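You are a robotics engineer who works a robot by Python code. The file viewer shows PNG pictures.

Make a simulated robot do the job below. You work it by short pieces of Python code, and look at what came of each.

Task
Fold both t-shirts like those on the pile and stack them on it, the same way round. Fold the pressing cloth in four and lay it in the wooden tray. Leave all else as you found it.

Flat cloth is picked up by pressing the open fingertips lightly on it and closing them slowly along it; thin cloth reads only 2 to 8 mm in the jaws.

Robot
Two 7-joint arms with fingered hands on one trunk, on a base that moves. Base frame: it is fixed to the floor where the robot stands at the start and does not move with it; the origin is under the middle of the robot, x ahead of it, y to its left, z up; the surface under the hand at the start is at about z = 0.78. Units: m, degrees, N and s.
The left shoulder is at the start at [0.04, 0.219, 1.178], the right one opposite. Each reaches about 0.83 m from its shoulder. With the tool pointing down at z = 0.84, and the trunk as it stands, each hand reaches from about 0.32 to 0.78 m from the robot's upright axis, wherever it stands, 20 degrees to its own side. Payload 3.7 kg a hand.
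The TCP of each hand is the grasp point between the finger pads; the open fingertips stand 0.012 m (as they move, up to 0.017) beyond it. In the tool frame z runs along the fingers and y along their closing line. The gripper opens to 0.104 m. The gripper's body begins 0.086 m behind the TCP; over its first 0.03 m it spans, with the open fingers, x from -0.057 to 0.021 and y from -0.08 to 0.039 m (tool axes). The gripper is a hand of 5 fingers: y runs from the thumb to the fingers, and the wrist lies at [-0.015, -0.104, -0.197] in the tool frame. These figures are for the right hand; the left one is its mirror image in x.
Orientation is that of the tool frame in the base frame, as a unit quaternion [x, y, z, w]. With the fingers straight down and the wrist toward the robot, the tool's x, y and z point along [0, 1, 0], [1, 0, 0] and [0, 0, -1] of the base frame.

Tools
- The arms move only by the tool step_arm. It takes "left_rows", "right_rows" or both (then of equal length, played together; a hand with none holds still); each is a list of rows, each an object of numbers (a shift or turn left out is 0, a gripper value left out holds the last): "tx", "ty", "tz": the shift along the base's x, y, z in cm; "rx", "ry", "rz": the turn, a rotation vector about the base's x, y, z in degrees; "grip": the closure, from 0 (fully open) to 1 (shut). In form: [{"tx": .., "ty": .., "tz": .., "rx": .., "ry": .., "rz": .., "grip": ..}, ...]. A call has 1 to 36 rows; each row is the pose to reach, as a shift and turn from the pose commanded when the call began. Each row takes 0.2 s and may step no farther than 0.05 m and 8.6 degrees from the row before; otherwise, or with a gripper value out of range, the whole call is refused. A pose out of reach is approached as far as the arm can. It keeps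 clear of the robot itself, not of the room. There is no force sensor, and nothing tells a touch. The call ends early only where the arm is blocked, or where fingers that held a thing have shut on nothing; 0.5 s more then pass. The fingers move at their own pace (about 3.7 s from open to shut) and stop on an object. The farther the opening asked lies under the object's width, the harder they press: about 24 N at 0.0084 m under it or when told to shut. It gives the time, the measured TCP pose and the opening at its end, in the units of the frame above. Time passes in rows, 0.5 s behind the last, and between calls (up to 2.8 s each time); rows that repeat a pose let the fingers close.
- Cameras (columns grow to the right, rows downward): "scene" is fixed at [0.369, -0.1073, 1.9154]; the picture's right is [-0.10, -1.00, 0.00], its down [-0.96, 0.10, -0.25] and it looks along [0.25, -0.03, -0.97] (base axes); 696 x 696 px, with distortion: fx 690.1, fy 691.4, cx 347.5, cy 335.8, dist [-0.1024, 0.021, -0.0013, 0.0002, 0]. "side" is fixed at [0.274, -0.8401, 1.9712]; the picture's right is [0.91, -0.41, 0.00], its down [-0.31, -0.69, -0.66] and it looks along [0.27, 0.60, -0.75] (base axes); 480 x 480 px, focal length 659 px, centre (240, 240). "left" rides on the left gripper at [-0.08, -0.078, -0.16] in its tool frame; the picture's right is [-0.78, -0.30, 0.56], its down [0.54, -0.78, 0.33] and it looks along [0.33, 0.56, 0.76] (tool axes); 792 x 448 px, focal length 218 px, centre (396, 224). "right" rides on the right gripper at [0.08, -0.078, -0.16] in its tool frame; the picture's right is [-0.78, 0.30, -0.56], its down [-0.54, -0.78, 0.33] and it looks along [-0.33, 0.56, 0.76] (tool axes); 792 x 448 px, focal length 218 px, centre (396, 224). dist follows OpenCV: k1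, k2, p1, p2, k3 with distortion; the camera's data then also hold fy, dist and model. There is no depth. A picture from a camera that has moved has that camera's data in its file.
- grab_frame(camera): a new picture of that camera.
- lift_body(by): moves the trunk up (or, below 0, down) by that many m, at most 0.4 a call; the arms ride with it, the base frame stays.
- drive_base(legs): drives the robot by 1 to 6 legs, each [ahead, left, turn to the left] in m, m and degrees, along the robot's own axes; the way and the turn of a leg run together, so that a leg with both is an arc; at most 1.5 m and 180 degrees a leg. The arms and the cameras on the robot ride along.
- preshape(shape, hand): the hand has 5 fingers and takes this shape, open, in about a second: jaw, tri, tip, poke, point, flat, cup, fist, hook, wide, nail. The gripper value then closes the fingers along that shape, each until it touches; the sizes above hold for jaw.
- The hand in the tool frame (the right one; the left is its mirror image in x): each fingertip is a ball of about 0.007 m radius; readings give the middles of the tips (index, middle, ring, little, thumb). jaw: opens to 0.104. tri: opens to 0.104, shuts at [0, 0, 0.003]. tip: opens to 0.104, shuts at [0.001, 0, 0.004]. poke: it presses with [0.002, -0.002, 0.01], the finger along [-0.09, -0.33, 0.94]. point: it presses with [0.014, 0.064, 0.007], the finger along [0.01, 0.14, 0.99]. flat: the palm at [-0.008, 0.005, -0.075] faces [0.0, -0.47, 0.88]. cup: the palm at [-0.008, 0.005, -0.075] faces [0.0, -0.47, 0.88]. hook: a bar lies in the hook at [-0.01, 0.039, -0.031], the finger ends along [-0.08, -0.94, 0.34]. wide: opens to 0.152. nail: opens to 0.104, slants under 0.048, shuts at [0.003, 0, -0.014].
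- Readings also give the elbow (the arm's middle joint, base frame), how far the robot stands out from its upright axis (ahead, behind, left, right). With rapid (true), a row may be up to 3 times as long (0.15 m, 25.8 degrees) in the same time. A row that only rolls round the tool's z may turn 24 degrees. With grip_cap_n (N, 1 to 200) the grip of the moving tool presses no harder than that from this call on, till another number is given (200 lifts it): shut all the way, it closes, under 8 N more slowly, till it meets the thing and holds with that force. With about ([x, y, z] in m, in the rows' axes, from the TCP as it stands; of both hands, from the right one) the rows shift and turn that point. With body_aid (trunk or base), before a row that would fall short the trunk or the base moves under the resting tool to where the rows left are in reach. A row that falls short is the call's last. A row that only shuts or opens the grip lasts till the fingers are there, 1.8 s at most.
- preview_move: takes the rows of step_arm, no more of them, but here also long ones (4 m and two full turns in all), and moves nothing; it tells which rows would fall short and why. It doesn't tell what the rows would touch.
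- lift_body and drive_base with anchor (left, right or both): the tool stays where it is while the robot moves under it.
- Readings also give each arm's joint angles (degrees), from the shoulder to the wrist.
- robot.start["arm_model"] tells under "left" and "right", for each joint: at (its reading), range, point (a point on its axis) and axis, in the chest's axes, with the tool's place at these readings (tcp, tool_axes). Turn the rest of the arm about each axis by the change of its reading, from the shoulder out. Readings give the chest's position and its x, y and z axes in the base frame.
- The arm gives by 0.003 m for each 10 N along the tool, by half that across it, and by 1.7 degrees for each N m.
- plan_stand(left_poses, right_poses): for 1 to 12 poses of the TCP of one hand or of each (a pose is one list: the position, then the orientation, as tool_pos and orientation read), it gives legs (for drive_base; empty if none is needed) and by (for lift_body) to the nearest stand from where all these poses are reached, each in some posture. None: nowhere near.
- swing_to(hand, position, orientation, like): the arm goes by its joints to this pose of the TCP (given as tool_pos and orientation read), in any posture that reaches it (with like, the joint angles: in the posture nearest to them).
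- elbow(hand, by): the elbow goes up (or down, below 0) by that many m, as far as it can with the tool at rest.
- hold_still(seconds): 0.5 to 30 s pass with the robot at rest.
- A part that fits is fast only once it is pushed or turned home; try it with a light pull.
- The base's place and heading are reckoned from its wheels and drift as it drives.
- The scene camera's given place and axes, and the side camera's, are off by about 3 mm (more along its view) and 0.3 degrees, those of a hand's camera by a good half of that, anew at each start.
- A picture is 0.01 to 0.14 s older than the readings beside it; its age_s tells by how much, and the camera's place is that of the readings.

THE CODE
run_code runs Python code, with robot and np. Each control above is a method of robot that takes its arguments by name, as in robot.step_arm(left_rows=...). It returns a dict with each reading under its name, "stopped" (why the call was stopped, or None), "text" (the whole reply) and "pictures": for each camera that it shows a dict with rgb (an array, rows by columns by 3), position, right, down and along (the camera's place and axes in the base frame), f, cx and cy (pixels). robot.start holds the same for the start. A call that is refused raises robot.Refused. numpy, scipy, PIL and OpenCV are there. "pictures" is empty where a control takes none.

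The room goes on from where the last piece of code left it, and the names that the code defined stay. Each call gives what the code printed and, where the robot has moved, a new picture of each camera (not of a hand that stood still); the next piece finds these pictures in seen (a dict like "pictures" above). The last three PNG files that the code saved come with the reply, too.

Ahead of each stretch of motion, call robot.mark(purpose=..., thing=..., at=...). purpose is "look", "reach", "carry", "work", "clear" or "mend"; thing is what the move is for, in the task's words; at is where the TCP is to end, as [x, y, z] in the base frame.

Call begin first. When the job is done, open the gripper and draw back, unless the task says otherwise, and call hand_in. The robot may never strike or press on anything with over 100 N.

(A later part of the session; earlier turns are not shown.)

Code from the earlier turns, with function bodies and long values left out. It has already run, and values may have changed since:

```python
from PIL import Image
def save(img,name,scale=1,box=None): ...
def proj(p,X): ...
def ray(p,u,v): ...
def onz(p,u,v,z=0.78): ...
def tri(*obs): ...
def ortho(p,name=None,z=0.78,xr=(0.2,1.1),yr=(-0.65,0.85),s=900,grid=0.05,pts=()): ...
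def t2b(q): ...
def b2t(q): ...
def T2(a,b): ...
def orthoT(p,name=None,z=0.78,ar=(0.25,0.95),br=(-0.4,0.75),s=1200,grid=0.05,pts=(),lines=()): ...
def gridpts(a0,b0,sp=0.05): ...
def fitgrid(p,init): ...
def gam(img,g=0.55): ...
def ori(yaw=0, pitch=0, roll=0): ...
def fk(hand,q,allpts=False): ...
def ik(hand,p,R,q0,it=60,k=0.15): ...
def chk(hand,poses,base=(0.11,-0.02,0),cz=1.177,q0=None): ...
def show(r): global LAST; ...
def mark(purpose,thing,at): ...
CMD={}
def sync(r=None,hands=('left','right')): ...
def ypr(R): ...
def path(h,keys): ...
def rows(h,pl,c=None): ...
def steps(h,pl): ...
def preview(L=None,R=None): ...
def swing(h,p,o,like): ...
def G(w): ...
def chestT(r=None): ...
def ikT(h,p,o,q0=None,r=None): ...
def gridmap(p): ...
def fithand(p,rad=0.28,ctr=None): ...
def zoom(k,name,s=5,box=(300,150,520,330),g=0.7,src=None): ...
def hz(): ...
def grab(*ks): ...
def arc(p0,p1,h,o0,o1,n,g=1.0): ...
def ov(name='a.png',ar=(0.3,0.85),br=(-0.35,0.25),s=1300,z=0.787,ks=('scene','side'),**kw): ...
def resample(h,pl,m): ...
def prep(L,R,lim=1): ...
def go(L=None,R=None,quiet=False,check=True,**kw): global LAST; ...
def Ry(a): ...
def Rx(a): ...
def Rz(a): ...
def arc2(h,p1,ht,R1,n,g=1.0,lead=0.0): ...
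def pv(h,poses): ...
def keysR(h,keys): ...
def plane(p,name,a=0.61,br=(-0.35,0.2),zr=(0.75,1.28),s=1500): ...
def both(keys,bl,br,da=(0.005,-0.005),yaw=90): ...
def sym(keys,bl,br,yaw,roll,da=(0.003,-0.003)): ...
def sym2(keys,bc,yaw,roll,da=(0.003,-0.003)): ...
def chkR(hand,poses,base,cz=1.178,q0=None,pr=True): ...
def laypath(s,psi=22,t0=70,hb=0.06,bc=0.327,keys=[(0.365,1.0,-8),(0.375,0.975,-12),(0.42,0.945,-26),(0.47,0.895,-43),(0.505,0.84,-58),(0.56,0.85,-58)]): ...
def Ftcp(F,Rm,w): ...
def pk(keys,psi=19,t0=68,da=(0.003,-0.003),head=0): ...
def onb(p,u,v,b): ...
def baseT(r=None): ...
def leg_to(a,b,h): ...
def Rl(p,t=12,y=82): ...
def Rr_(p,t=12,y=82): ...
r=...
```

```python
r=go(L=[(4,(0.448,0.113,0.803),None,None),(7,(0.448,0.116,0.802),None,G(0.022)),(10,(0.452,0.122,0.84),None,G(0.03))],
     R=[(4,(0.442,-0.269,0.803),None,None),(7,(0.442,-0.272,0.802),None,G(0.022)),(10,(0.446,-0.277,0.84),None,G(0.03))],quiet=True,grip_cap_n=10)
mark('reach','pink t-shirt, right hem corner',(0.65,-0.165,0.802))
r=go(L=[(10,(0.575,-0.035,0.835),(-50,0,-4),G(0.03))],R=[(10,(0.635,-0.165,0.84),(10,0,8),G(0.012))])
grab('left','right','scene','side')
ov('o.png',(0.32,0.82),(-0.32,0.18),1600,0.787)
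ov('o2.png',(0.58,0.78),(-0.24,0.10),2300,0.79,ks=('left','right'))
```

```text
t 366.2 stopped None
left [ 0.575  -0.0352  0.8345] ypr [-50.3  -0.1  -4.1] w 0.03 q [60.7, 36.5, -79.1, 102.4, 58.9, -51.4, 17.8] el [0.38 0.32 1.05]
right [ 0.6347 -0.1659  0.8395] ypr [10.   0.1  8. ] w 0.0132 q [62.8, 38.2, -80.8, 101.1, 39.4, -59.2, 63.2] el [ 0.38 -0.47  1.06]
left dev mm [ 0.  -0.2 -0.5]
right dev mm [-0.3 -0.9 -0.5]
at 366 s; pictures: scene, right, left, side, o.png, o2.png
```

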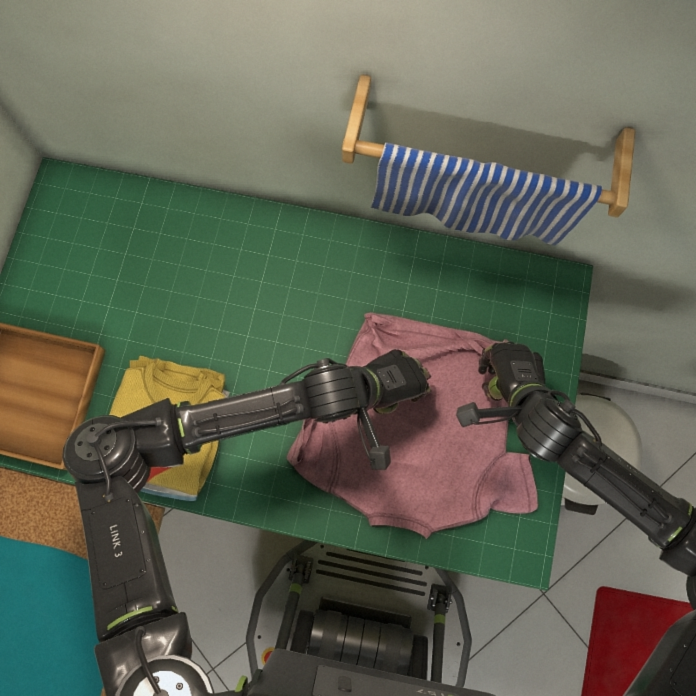

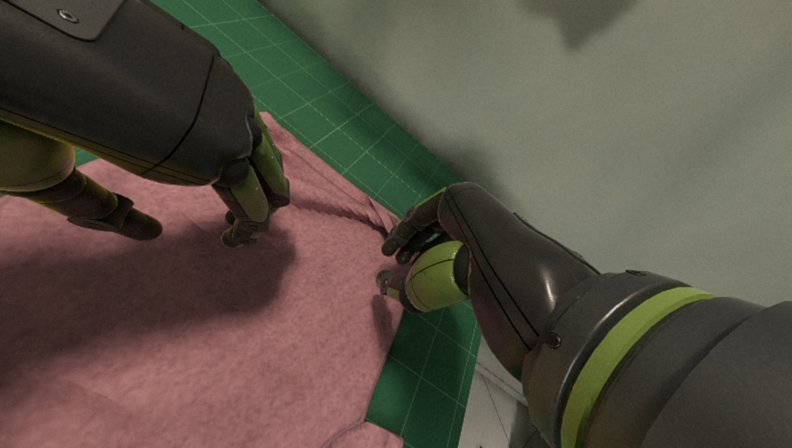

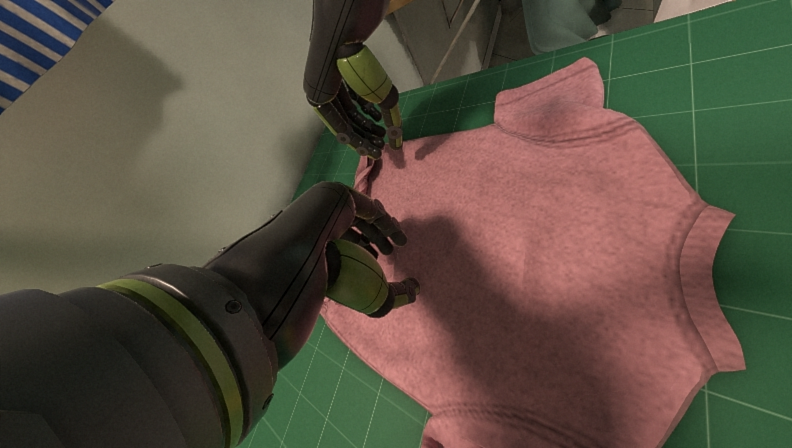

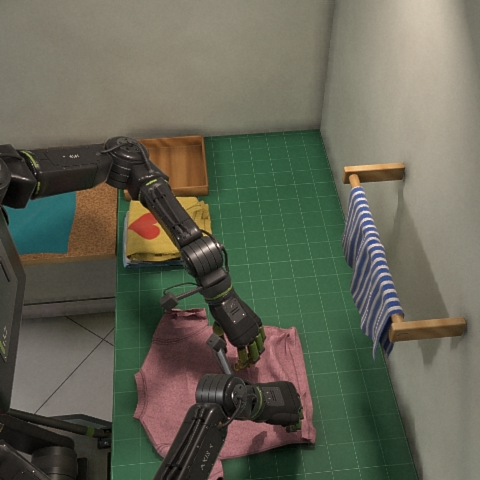

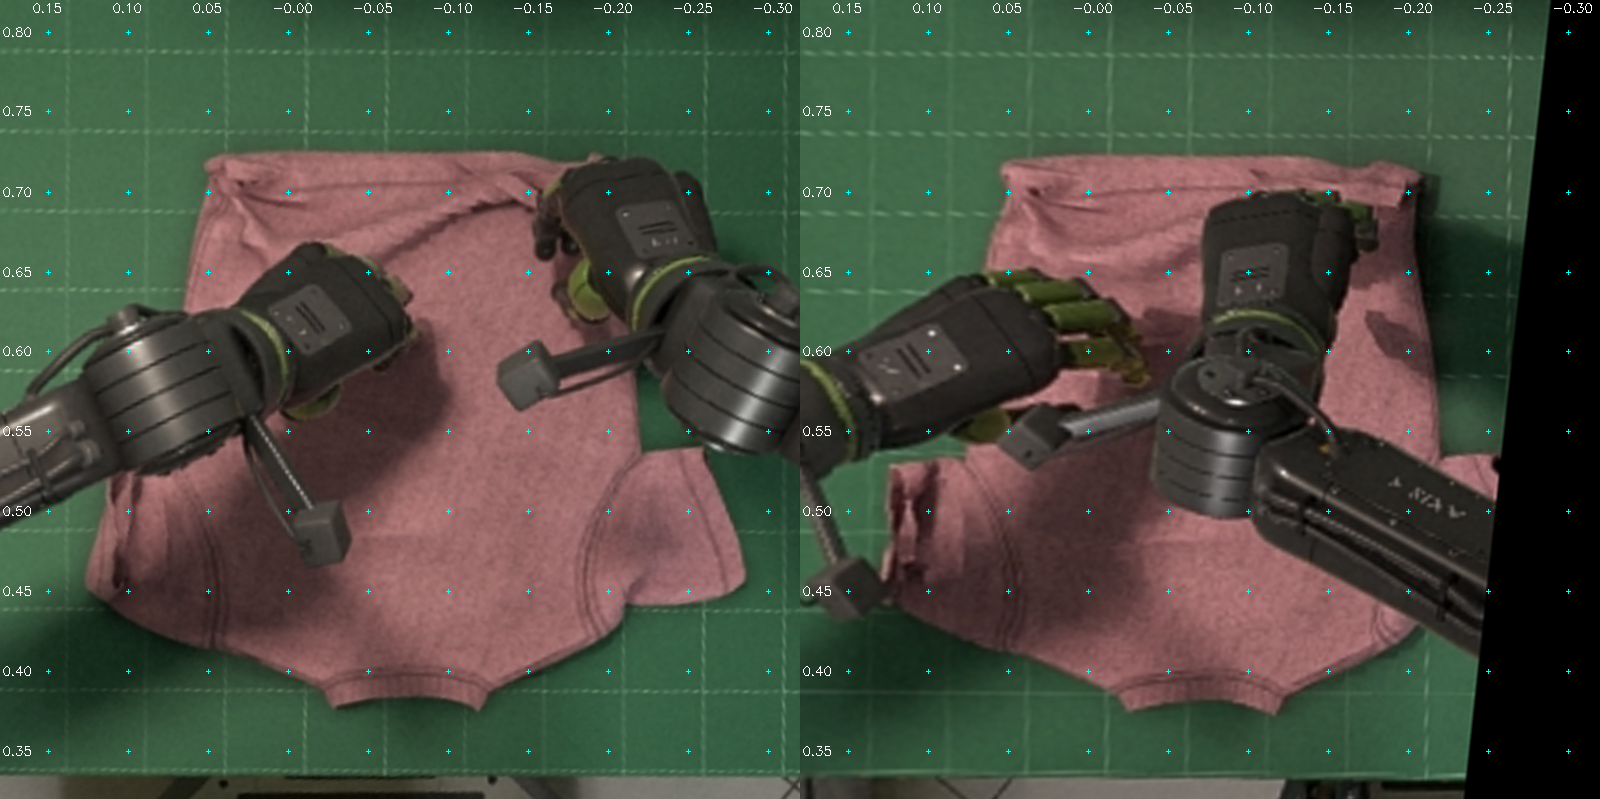

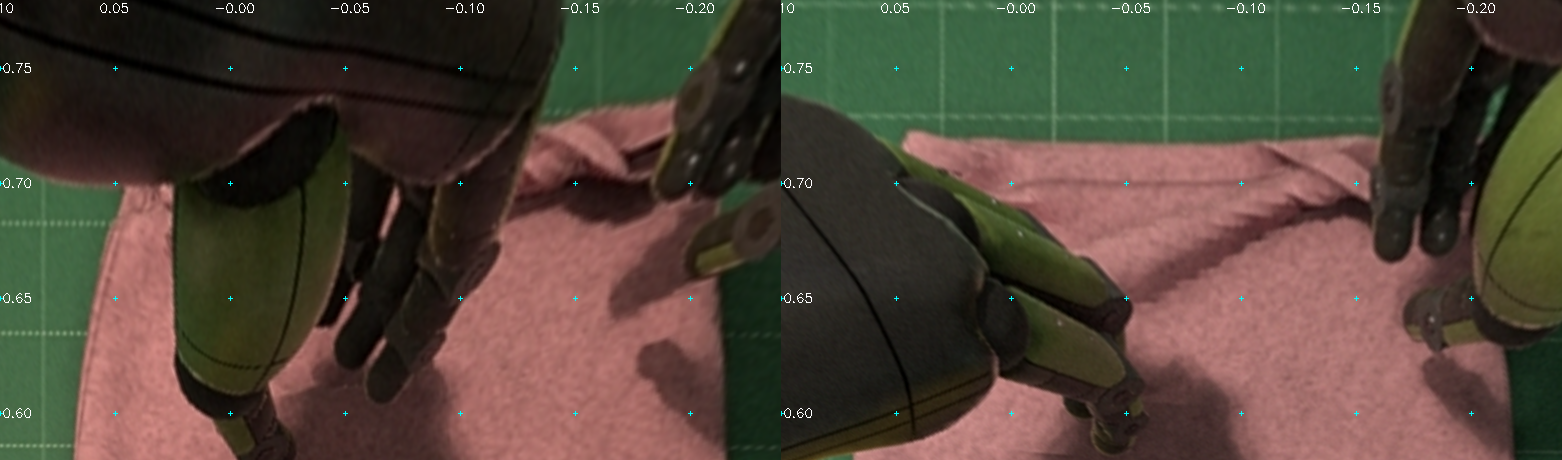

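```python
P=grab('scene','side','left','right')
ov('a.png')
from PIL import Image
Image.fromarray(seen['scene']['rgb']).resize((1044,1044)).save('s.png')
```

```text
at 366 s; pictures: a.png, s.png
```

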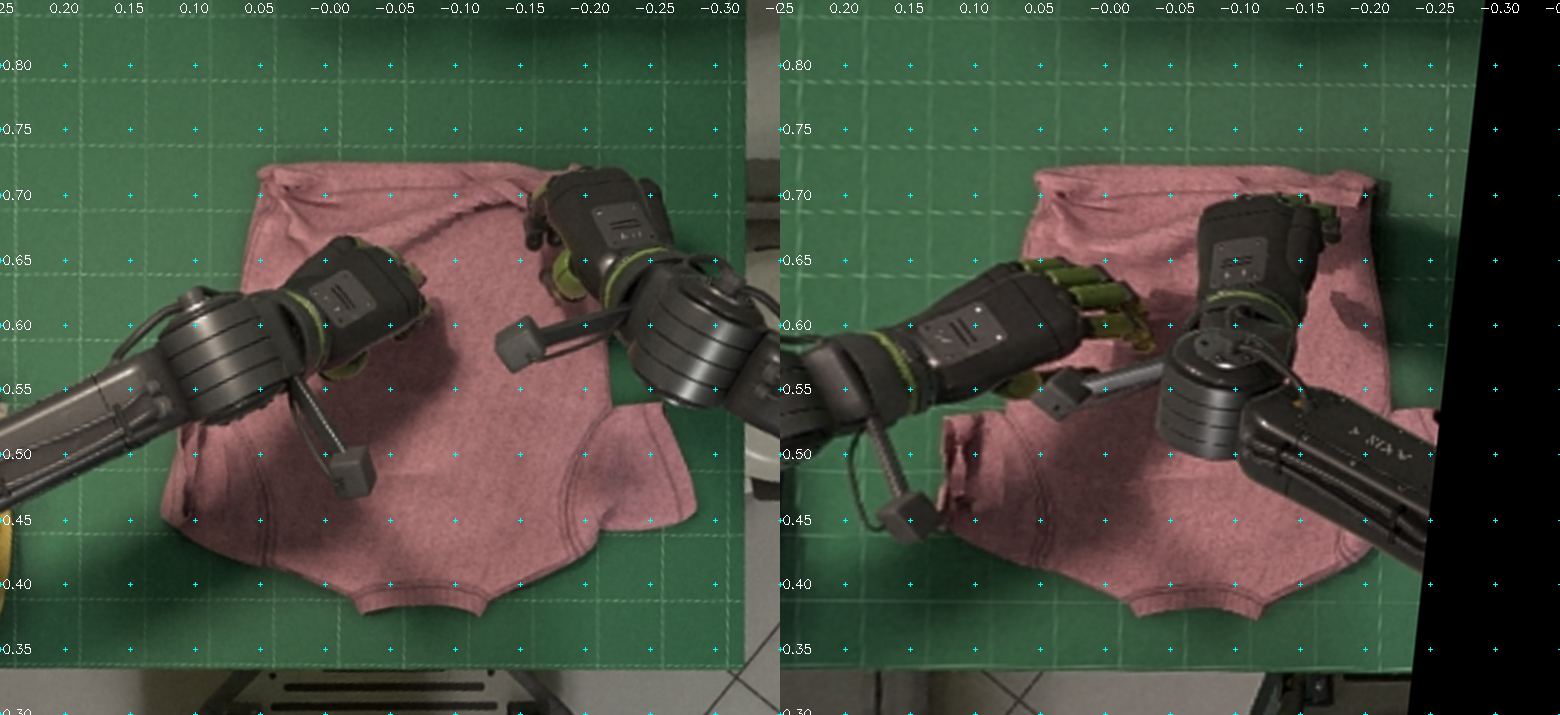

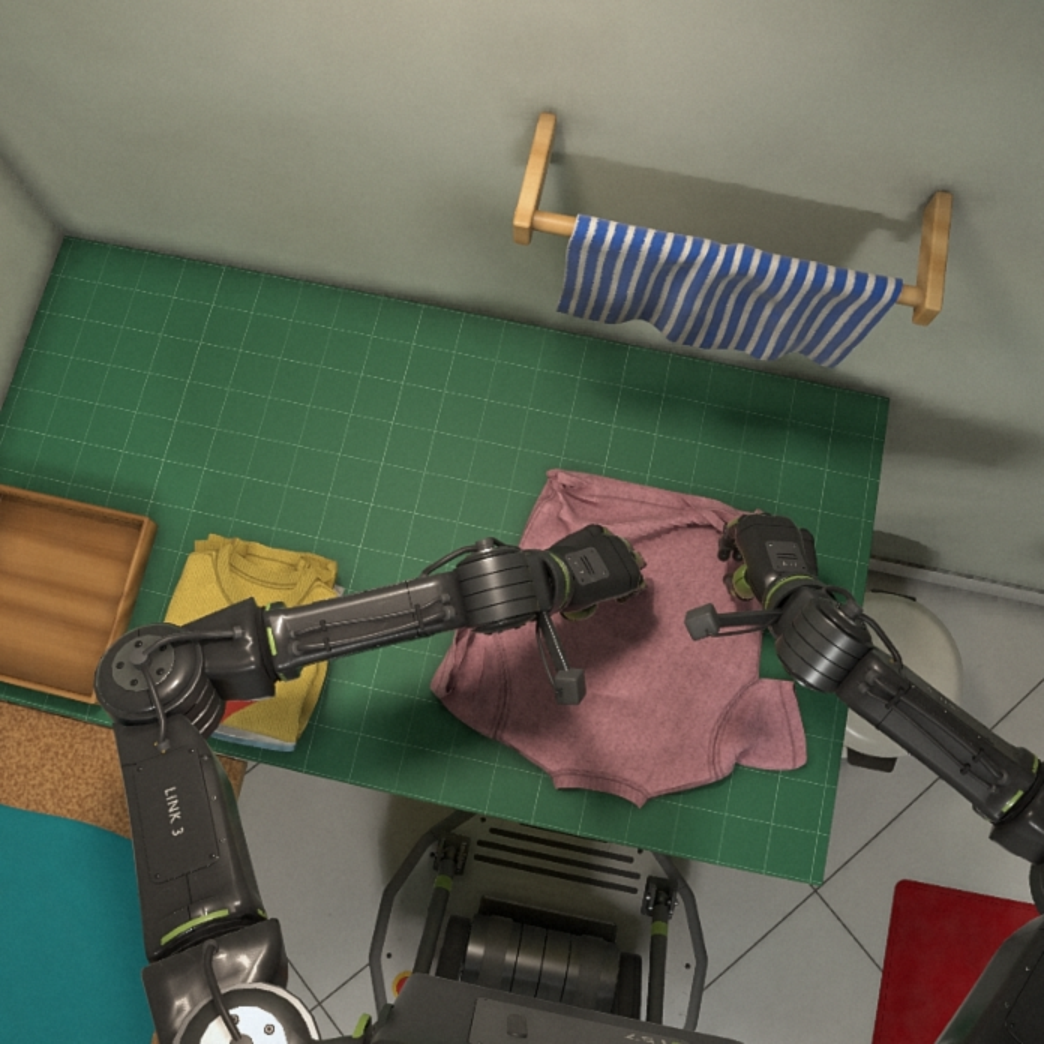

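```python
zoom('right','r.png',3,(150,60,640,400))
zoom('left','l.png',3,(150,60,640,400))
ov('a.png',ar=(0.6,0.8),br=(-0.26,0.1),s=2400)
```

```text
at 366 s; pictures: r.png, l.png, a.png
```

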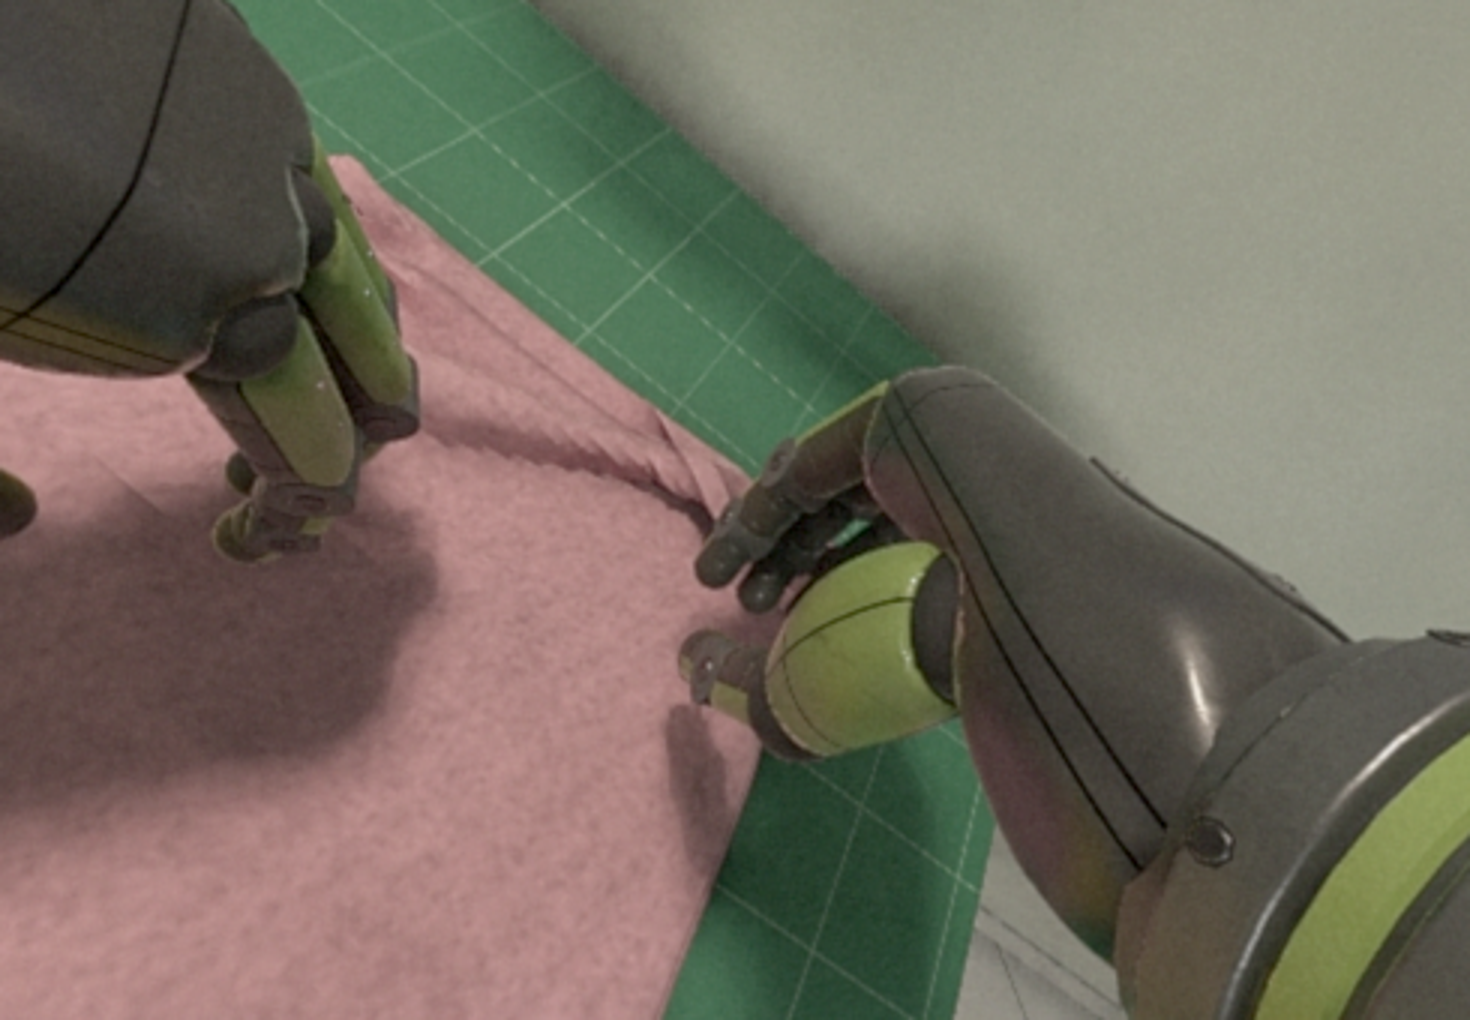

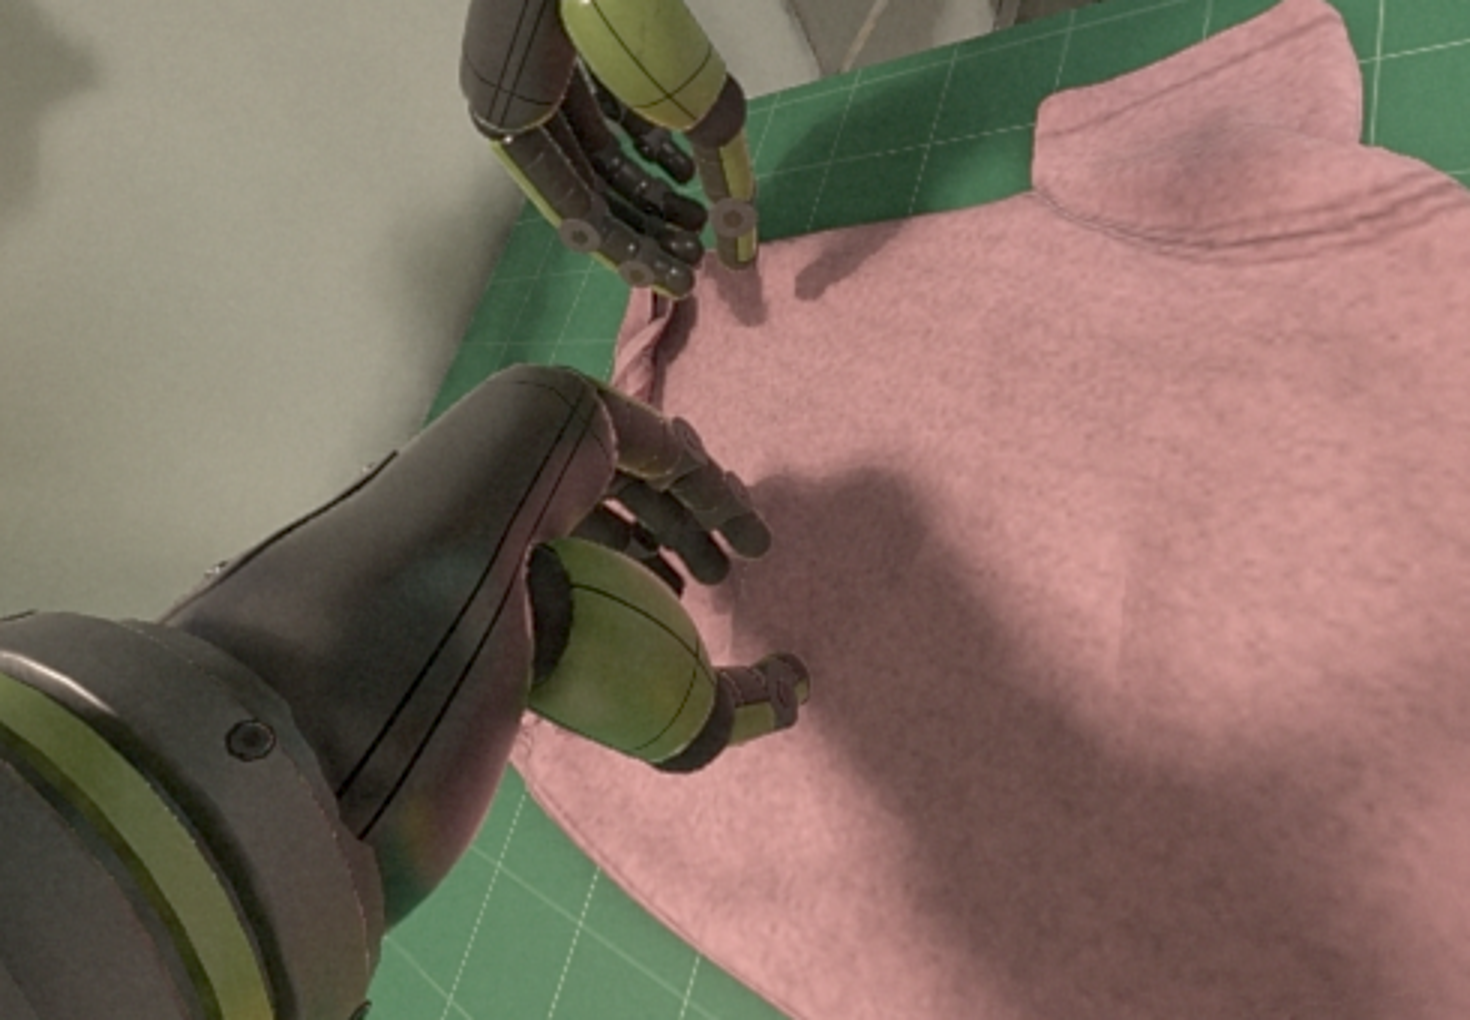

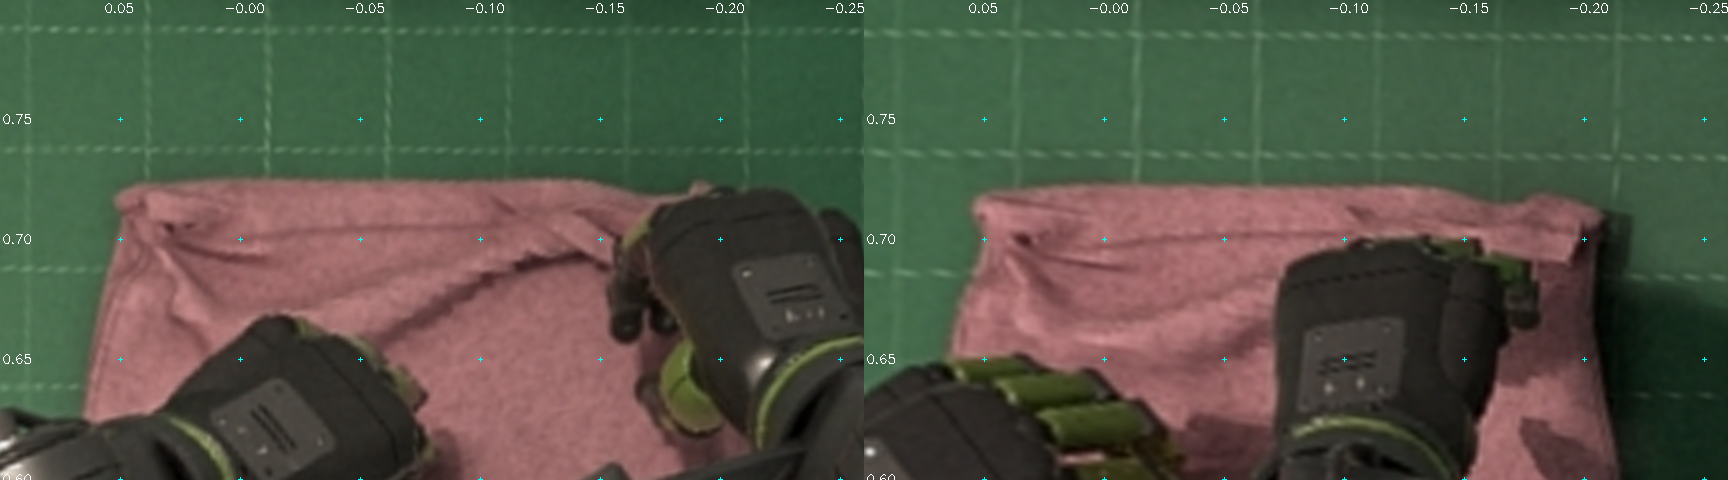

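```python
mark('work','pink t-shirt (smooth the hem)',(0.765,-0.188,0.797))
L=[(4,(0.575,-0.04,0.7925),(-50,0,-4),G(0.03))]
R=[(4,(0.655,-0.168,0.7975),(5,0,4),G(0.012)),(9,(0.71,-0.178,0.7965),(0,3,4),G(0.012)),(14,(0.765,-0.188,0.7965),(-3,5,4),G(0.012))]
go(L,R)
ov('a.png',ar=(0.33,0.85),br=(-0.33,0.2),s=1500)
zoom('right','r.png',3,(150,60,640,400))
zoom('left','l.png',3,(150,60,640,400))
```

```text
t 369.5 stopped None
left [ 0.578  -0.0419  0.7967] ypr [-50.2   0.7  -3.8] w 0.0309 q [56.8, 34.4, -80.2, 97.9, 55.3, -46.9, 16.5] el [0.38 0.31 1.03]
right [ 0.7653 -0.1888  0.7966] ypr [-3.  5.  4.] w 0.0132 q [63.0, 22.0, -79.4, 65.4, 32.4, -51.0, 62.6] el [ 0.42 -0.39  1.04]
left dev mm [ 3.  -1.9  4.2]
right dev mm [ 0.3 -0.8  0.1]
at 370 s; pictures: scene, right, left, side, a.png, r.png, l.png
```

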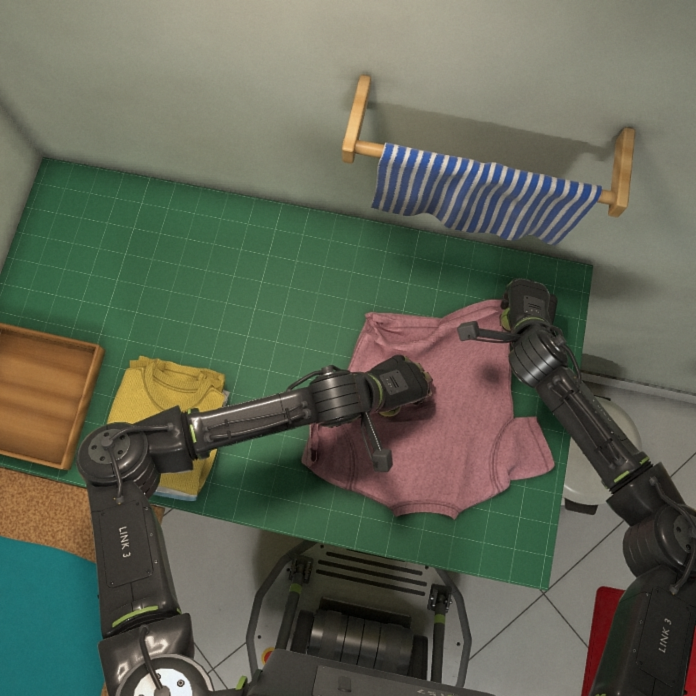

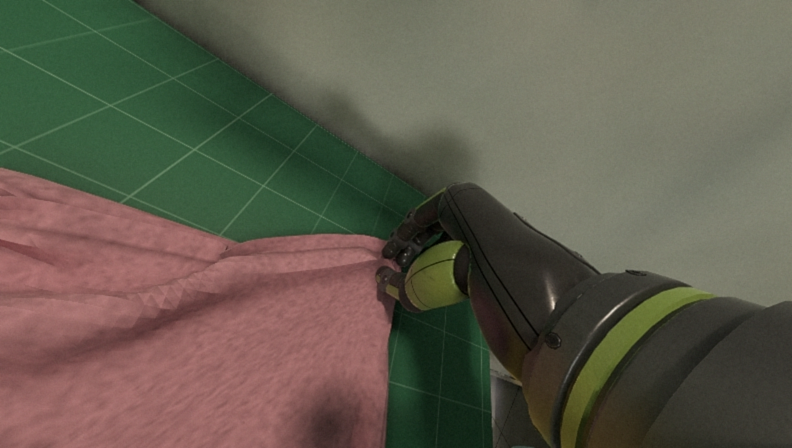

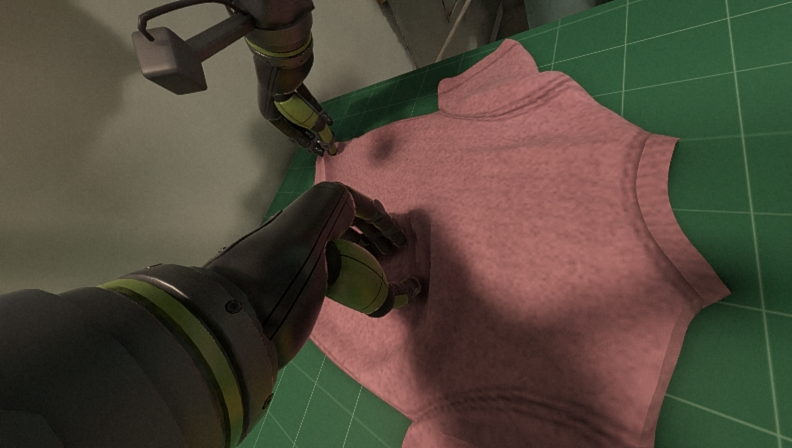

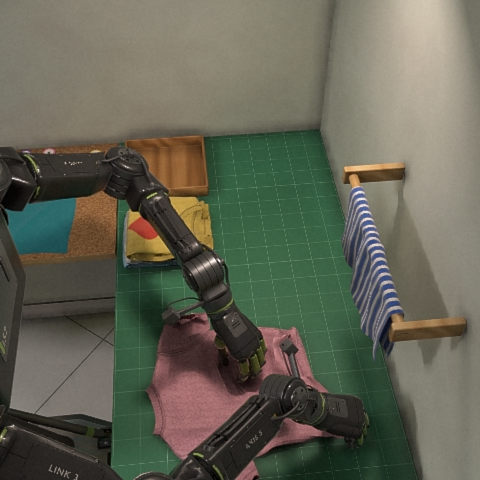

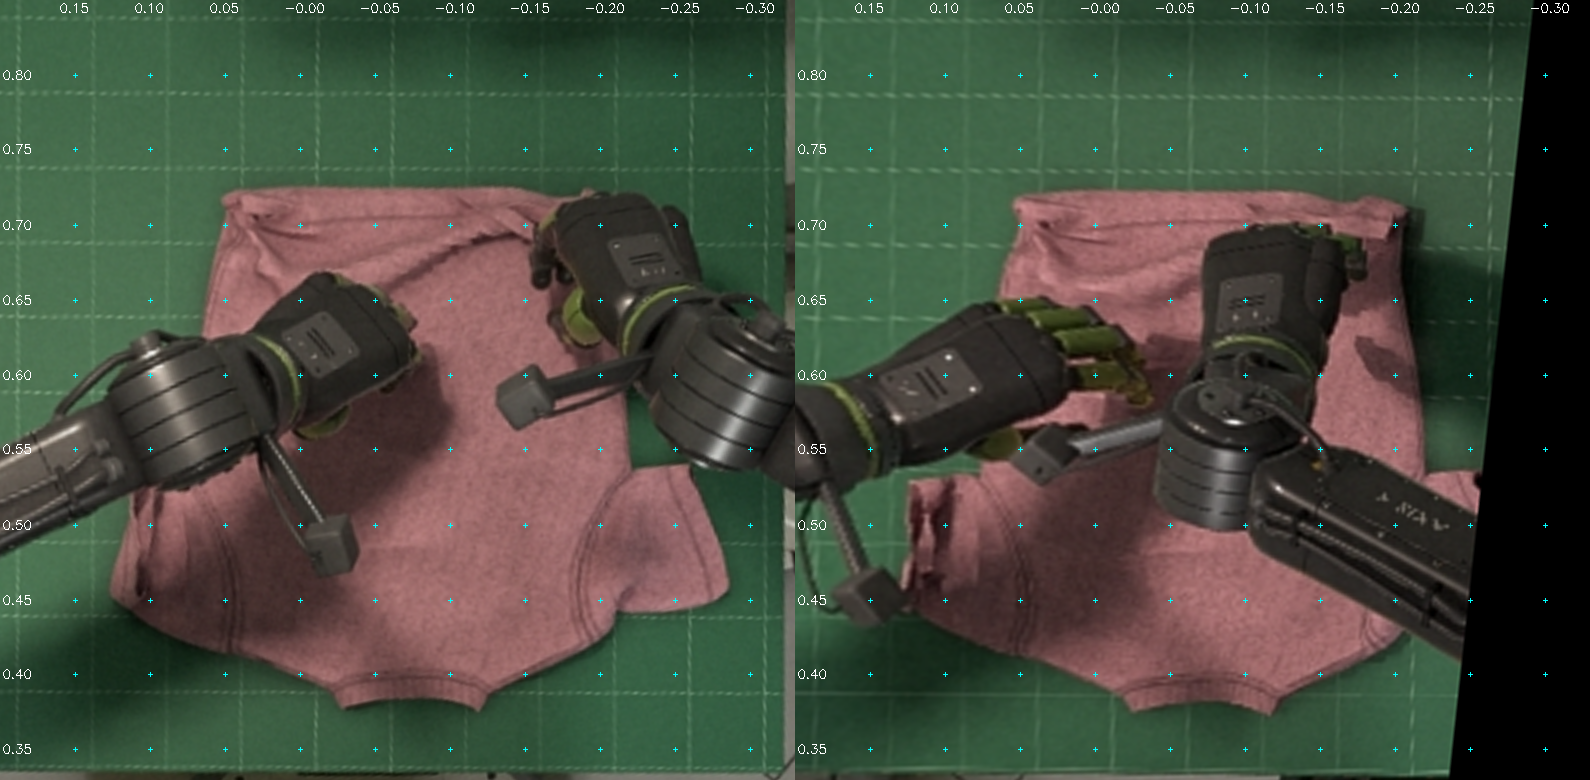

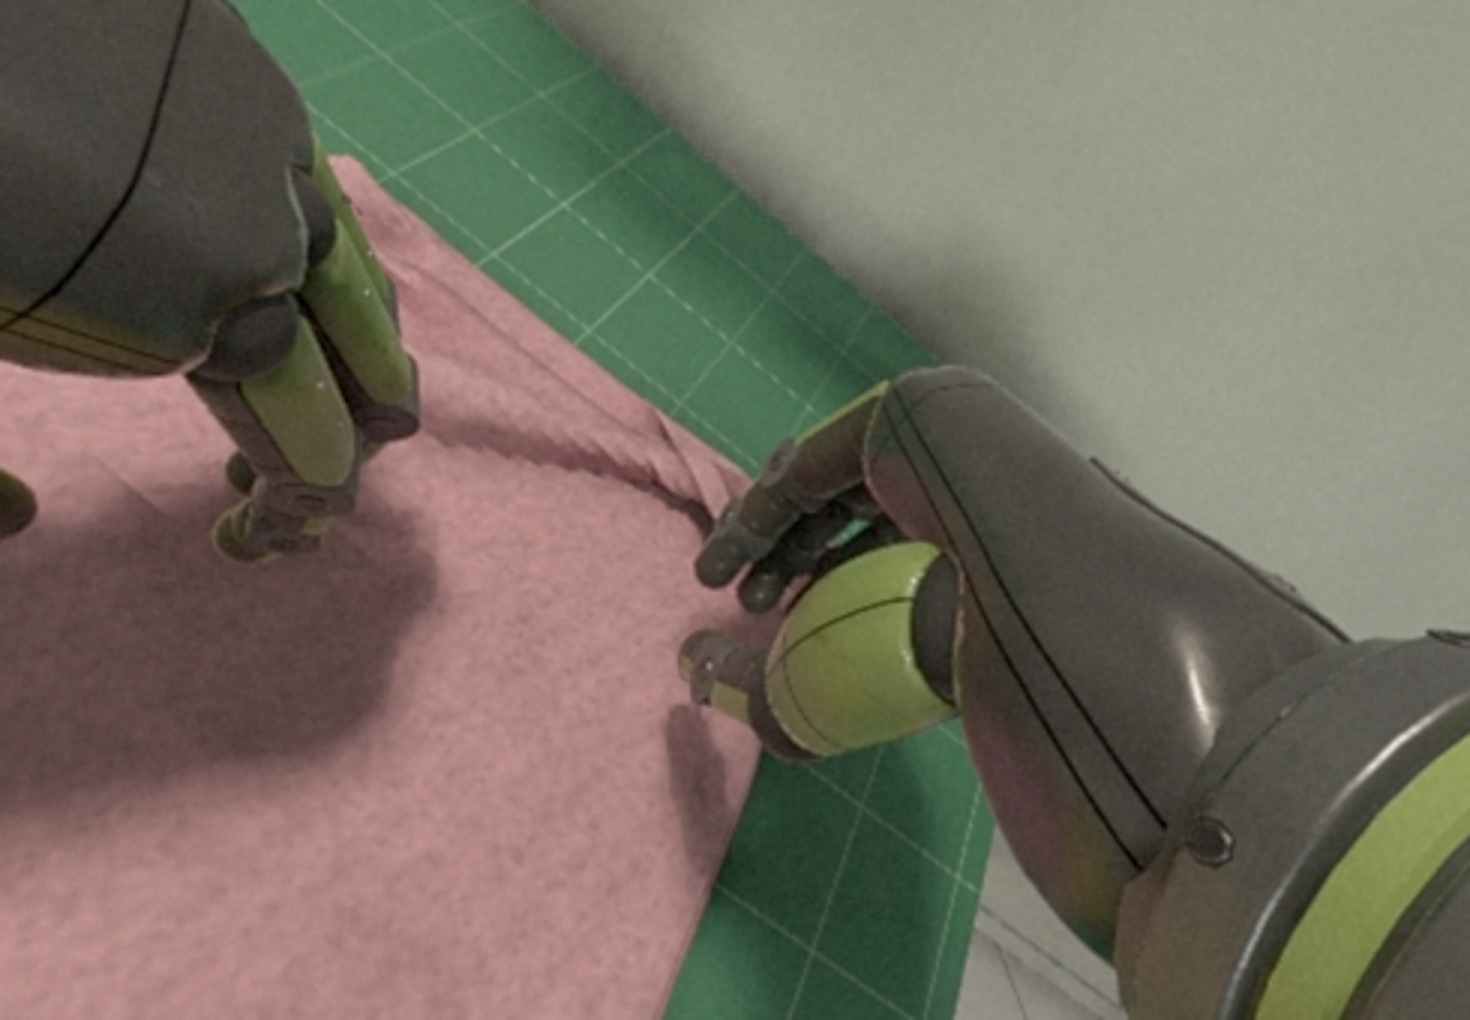

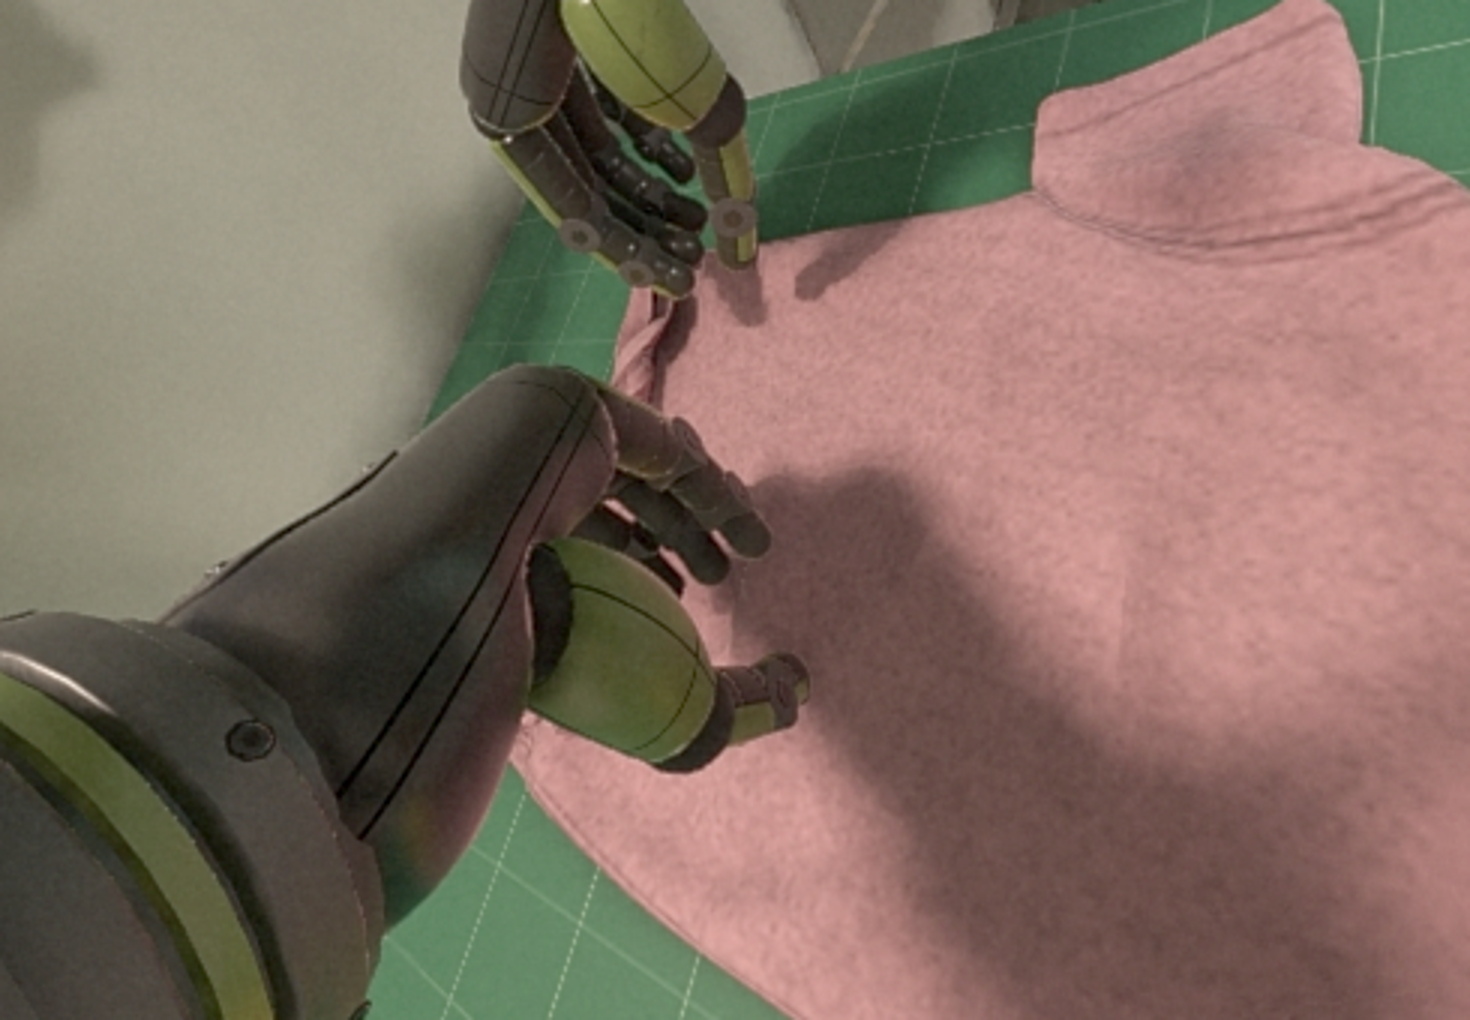

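```python
ov('a.png',ar=(0.33,0.85),br=(-0.33,0.2),s=1500)
zoom('right','r.png',3,(0,120,490,400))
```

```text
at 370 s; pictures: a.png, r.png
```

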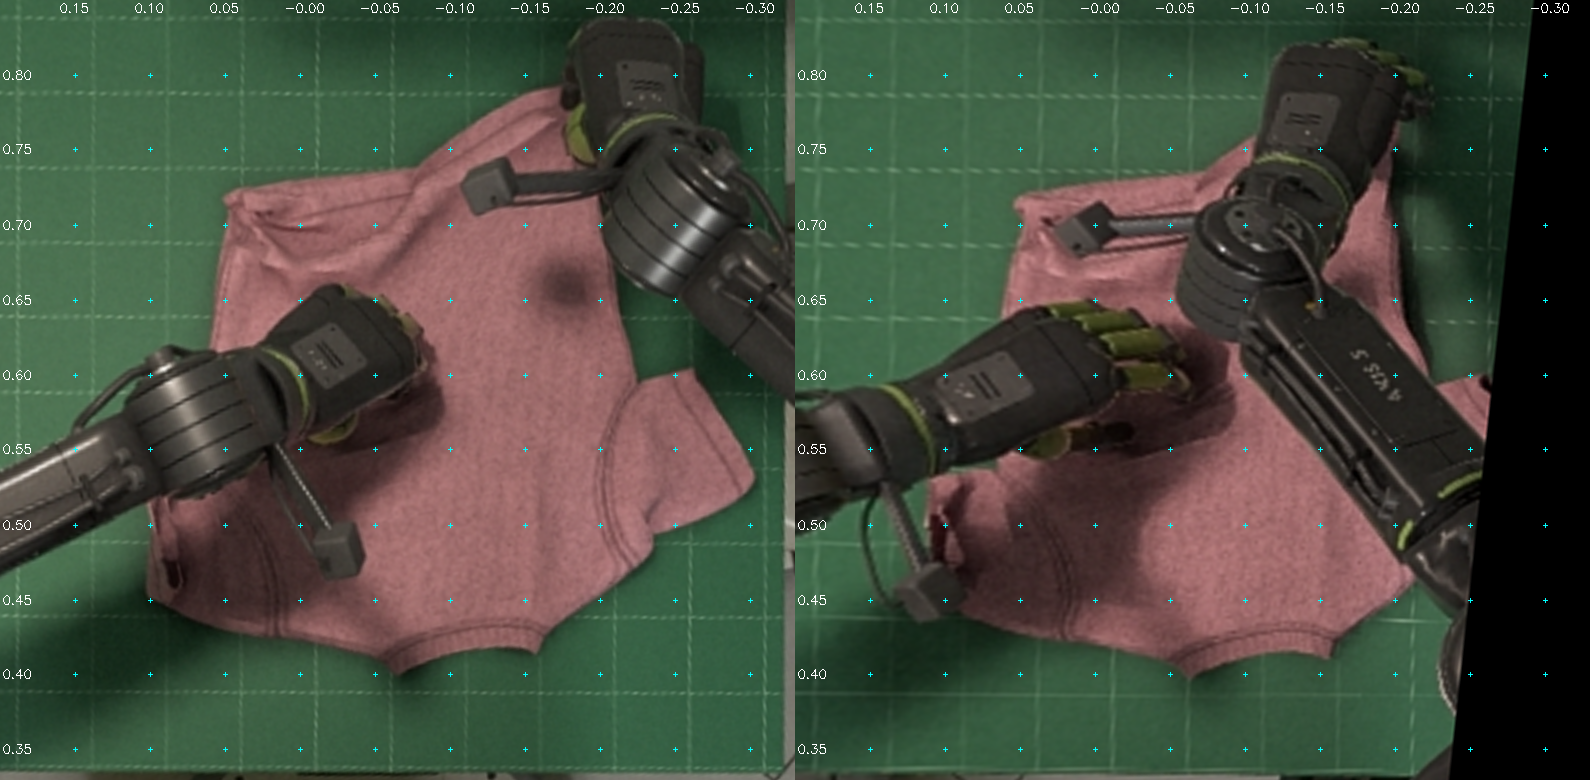

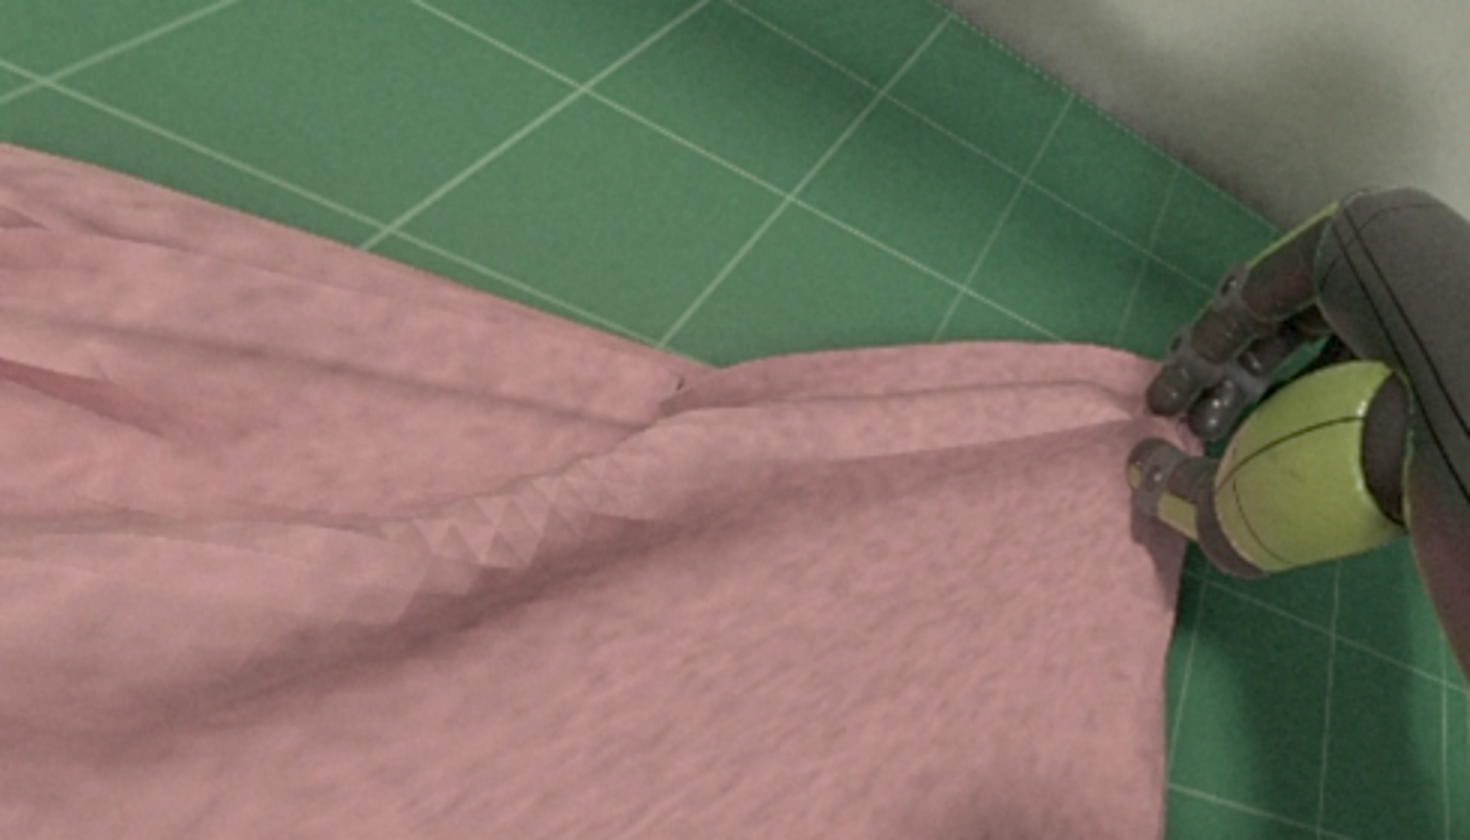

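```python
mark('mend','pink t-shirt (open the hem pleat)',(0.482,-0.157,0.793))
F=CMD['right']['p']+CMD['right']['R']@np.array([0,0.013+0.0,0.004]); print(F)
R1=ori(-3,-10,2); p1=Ftcp((F[0]+0.002,F[1],0.7928),R1,0.026); print(p1)
L=[(2,(0.57,-0.055,0.815),(-52,0,-4),G(0.03)),(6,(0.535,-0.155,0.818),(-65,0,-3),G(0.03)),(9,(0.53,-0.168,0.793),(-66,0,-3),G(0.03)),(10,(0.53,-0.168,0.793),(-66,0,-3),G(0.03)),(18,(0.482,-0.157,0.793),(-72,0,-3),G(0.03))]
R=[(6,tuple(p1),(-3,-10,2),G(0.026))]
go(L,R)
grab()
ov('a.png',ar=(0.33,0.85),br=(-0.33,0.2),s=1500)
zoom('right','r.png',3,(0,120,490,400))
```

```text
[ 0.77829468 -0.18841734  0.79365795]
[ 0.76131143 -0.18756226  0.80020979]
t 374.0 stopped None
left [ 0.4829 -0.1584  0.7945] ypr [-72.2   0.2  -2.9] w 0.026 q [57.4, 20.0, -86.8, 100.8, 54.6, -50.6, 10.8] el [0.41 0.23 1.01]
right [ 0.7612 -0.1888  0.7998] ypr [-3.1 -9.9  1.8] w 0.0274 q [68.6, 14.5, -78.8, 49.6, 52.9, -59.0, 44.6] el [ 0.44 -0.35  1.07]
left dev mm [ 0.9 -1.4  1.5]
right dev mm [-0.1 -1.2 -0.4]
at 374 s; pictures: scene, right, left, side, a.png, r.png
```

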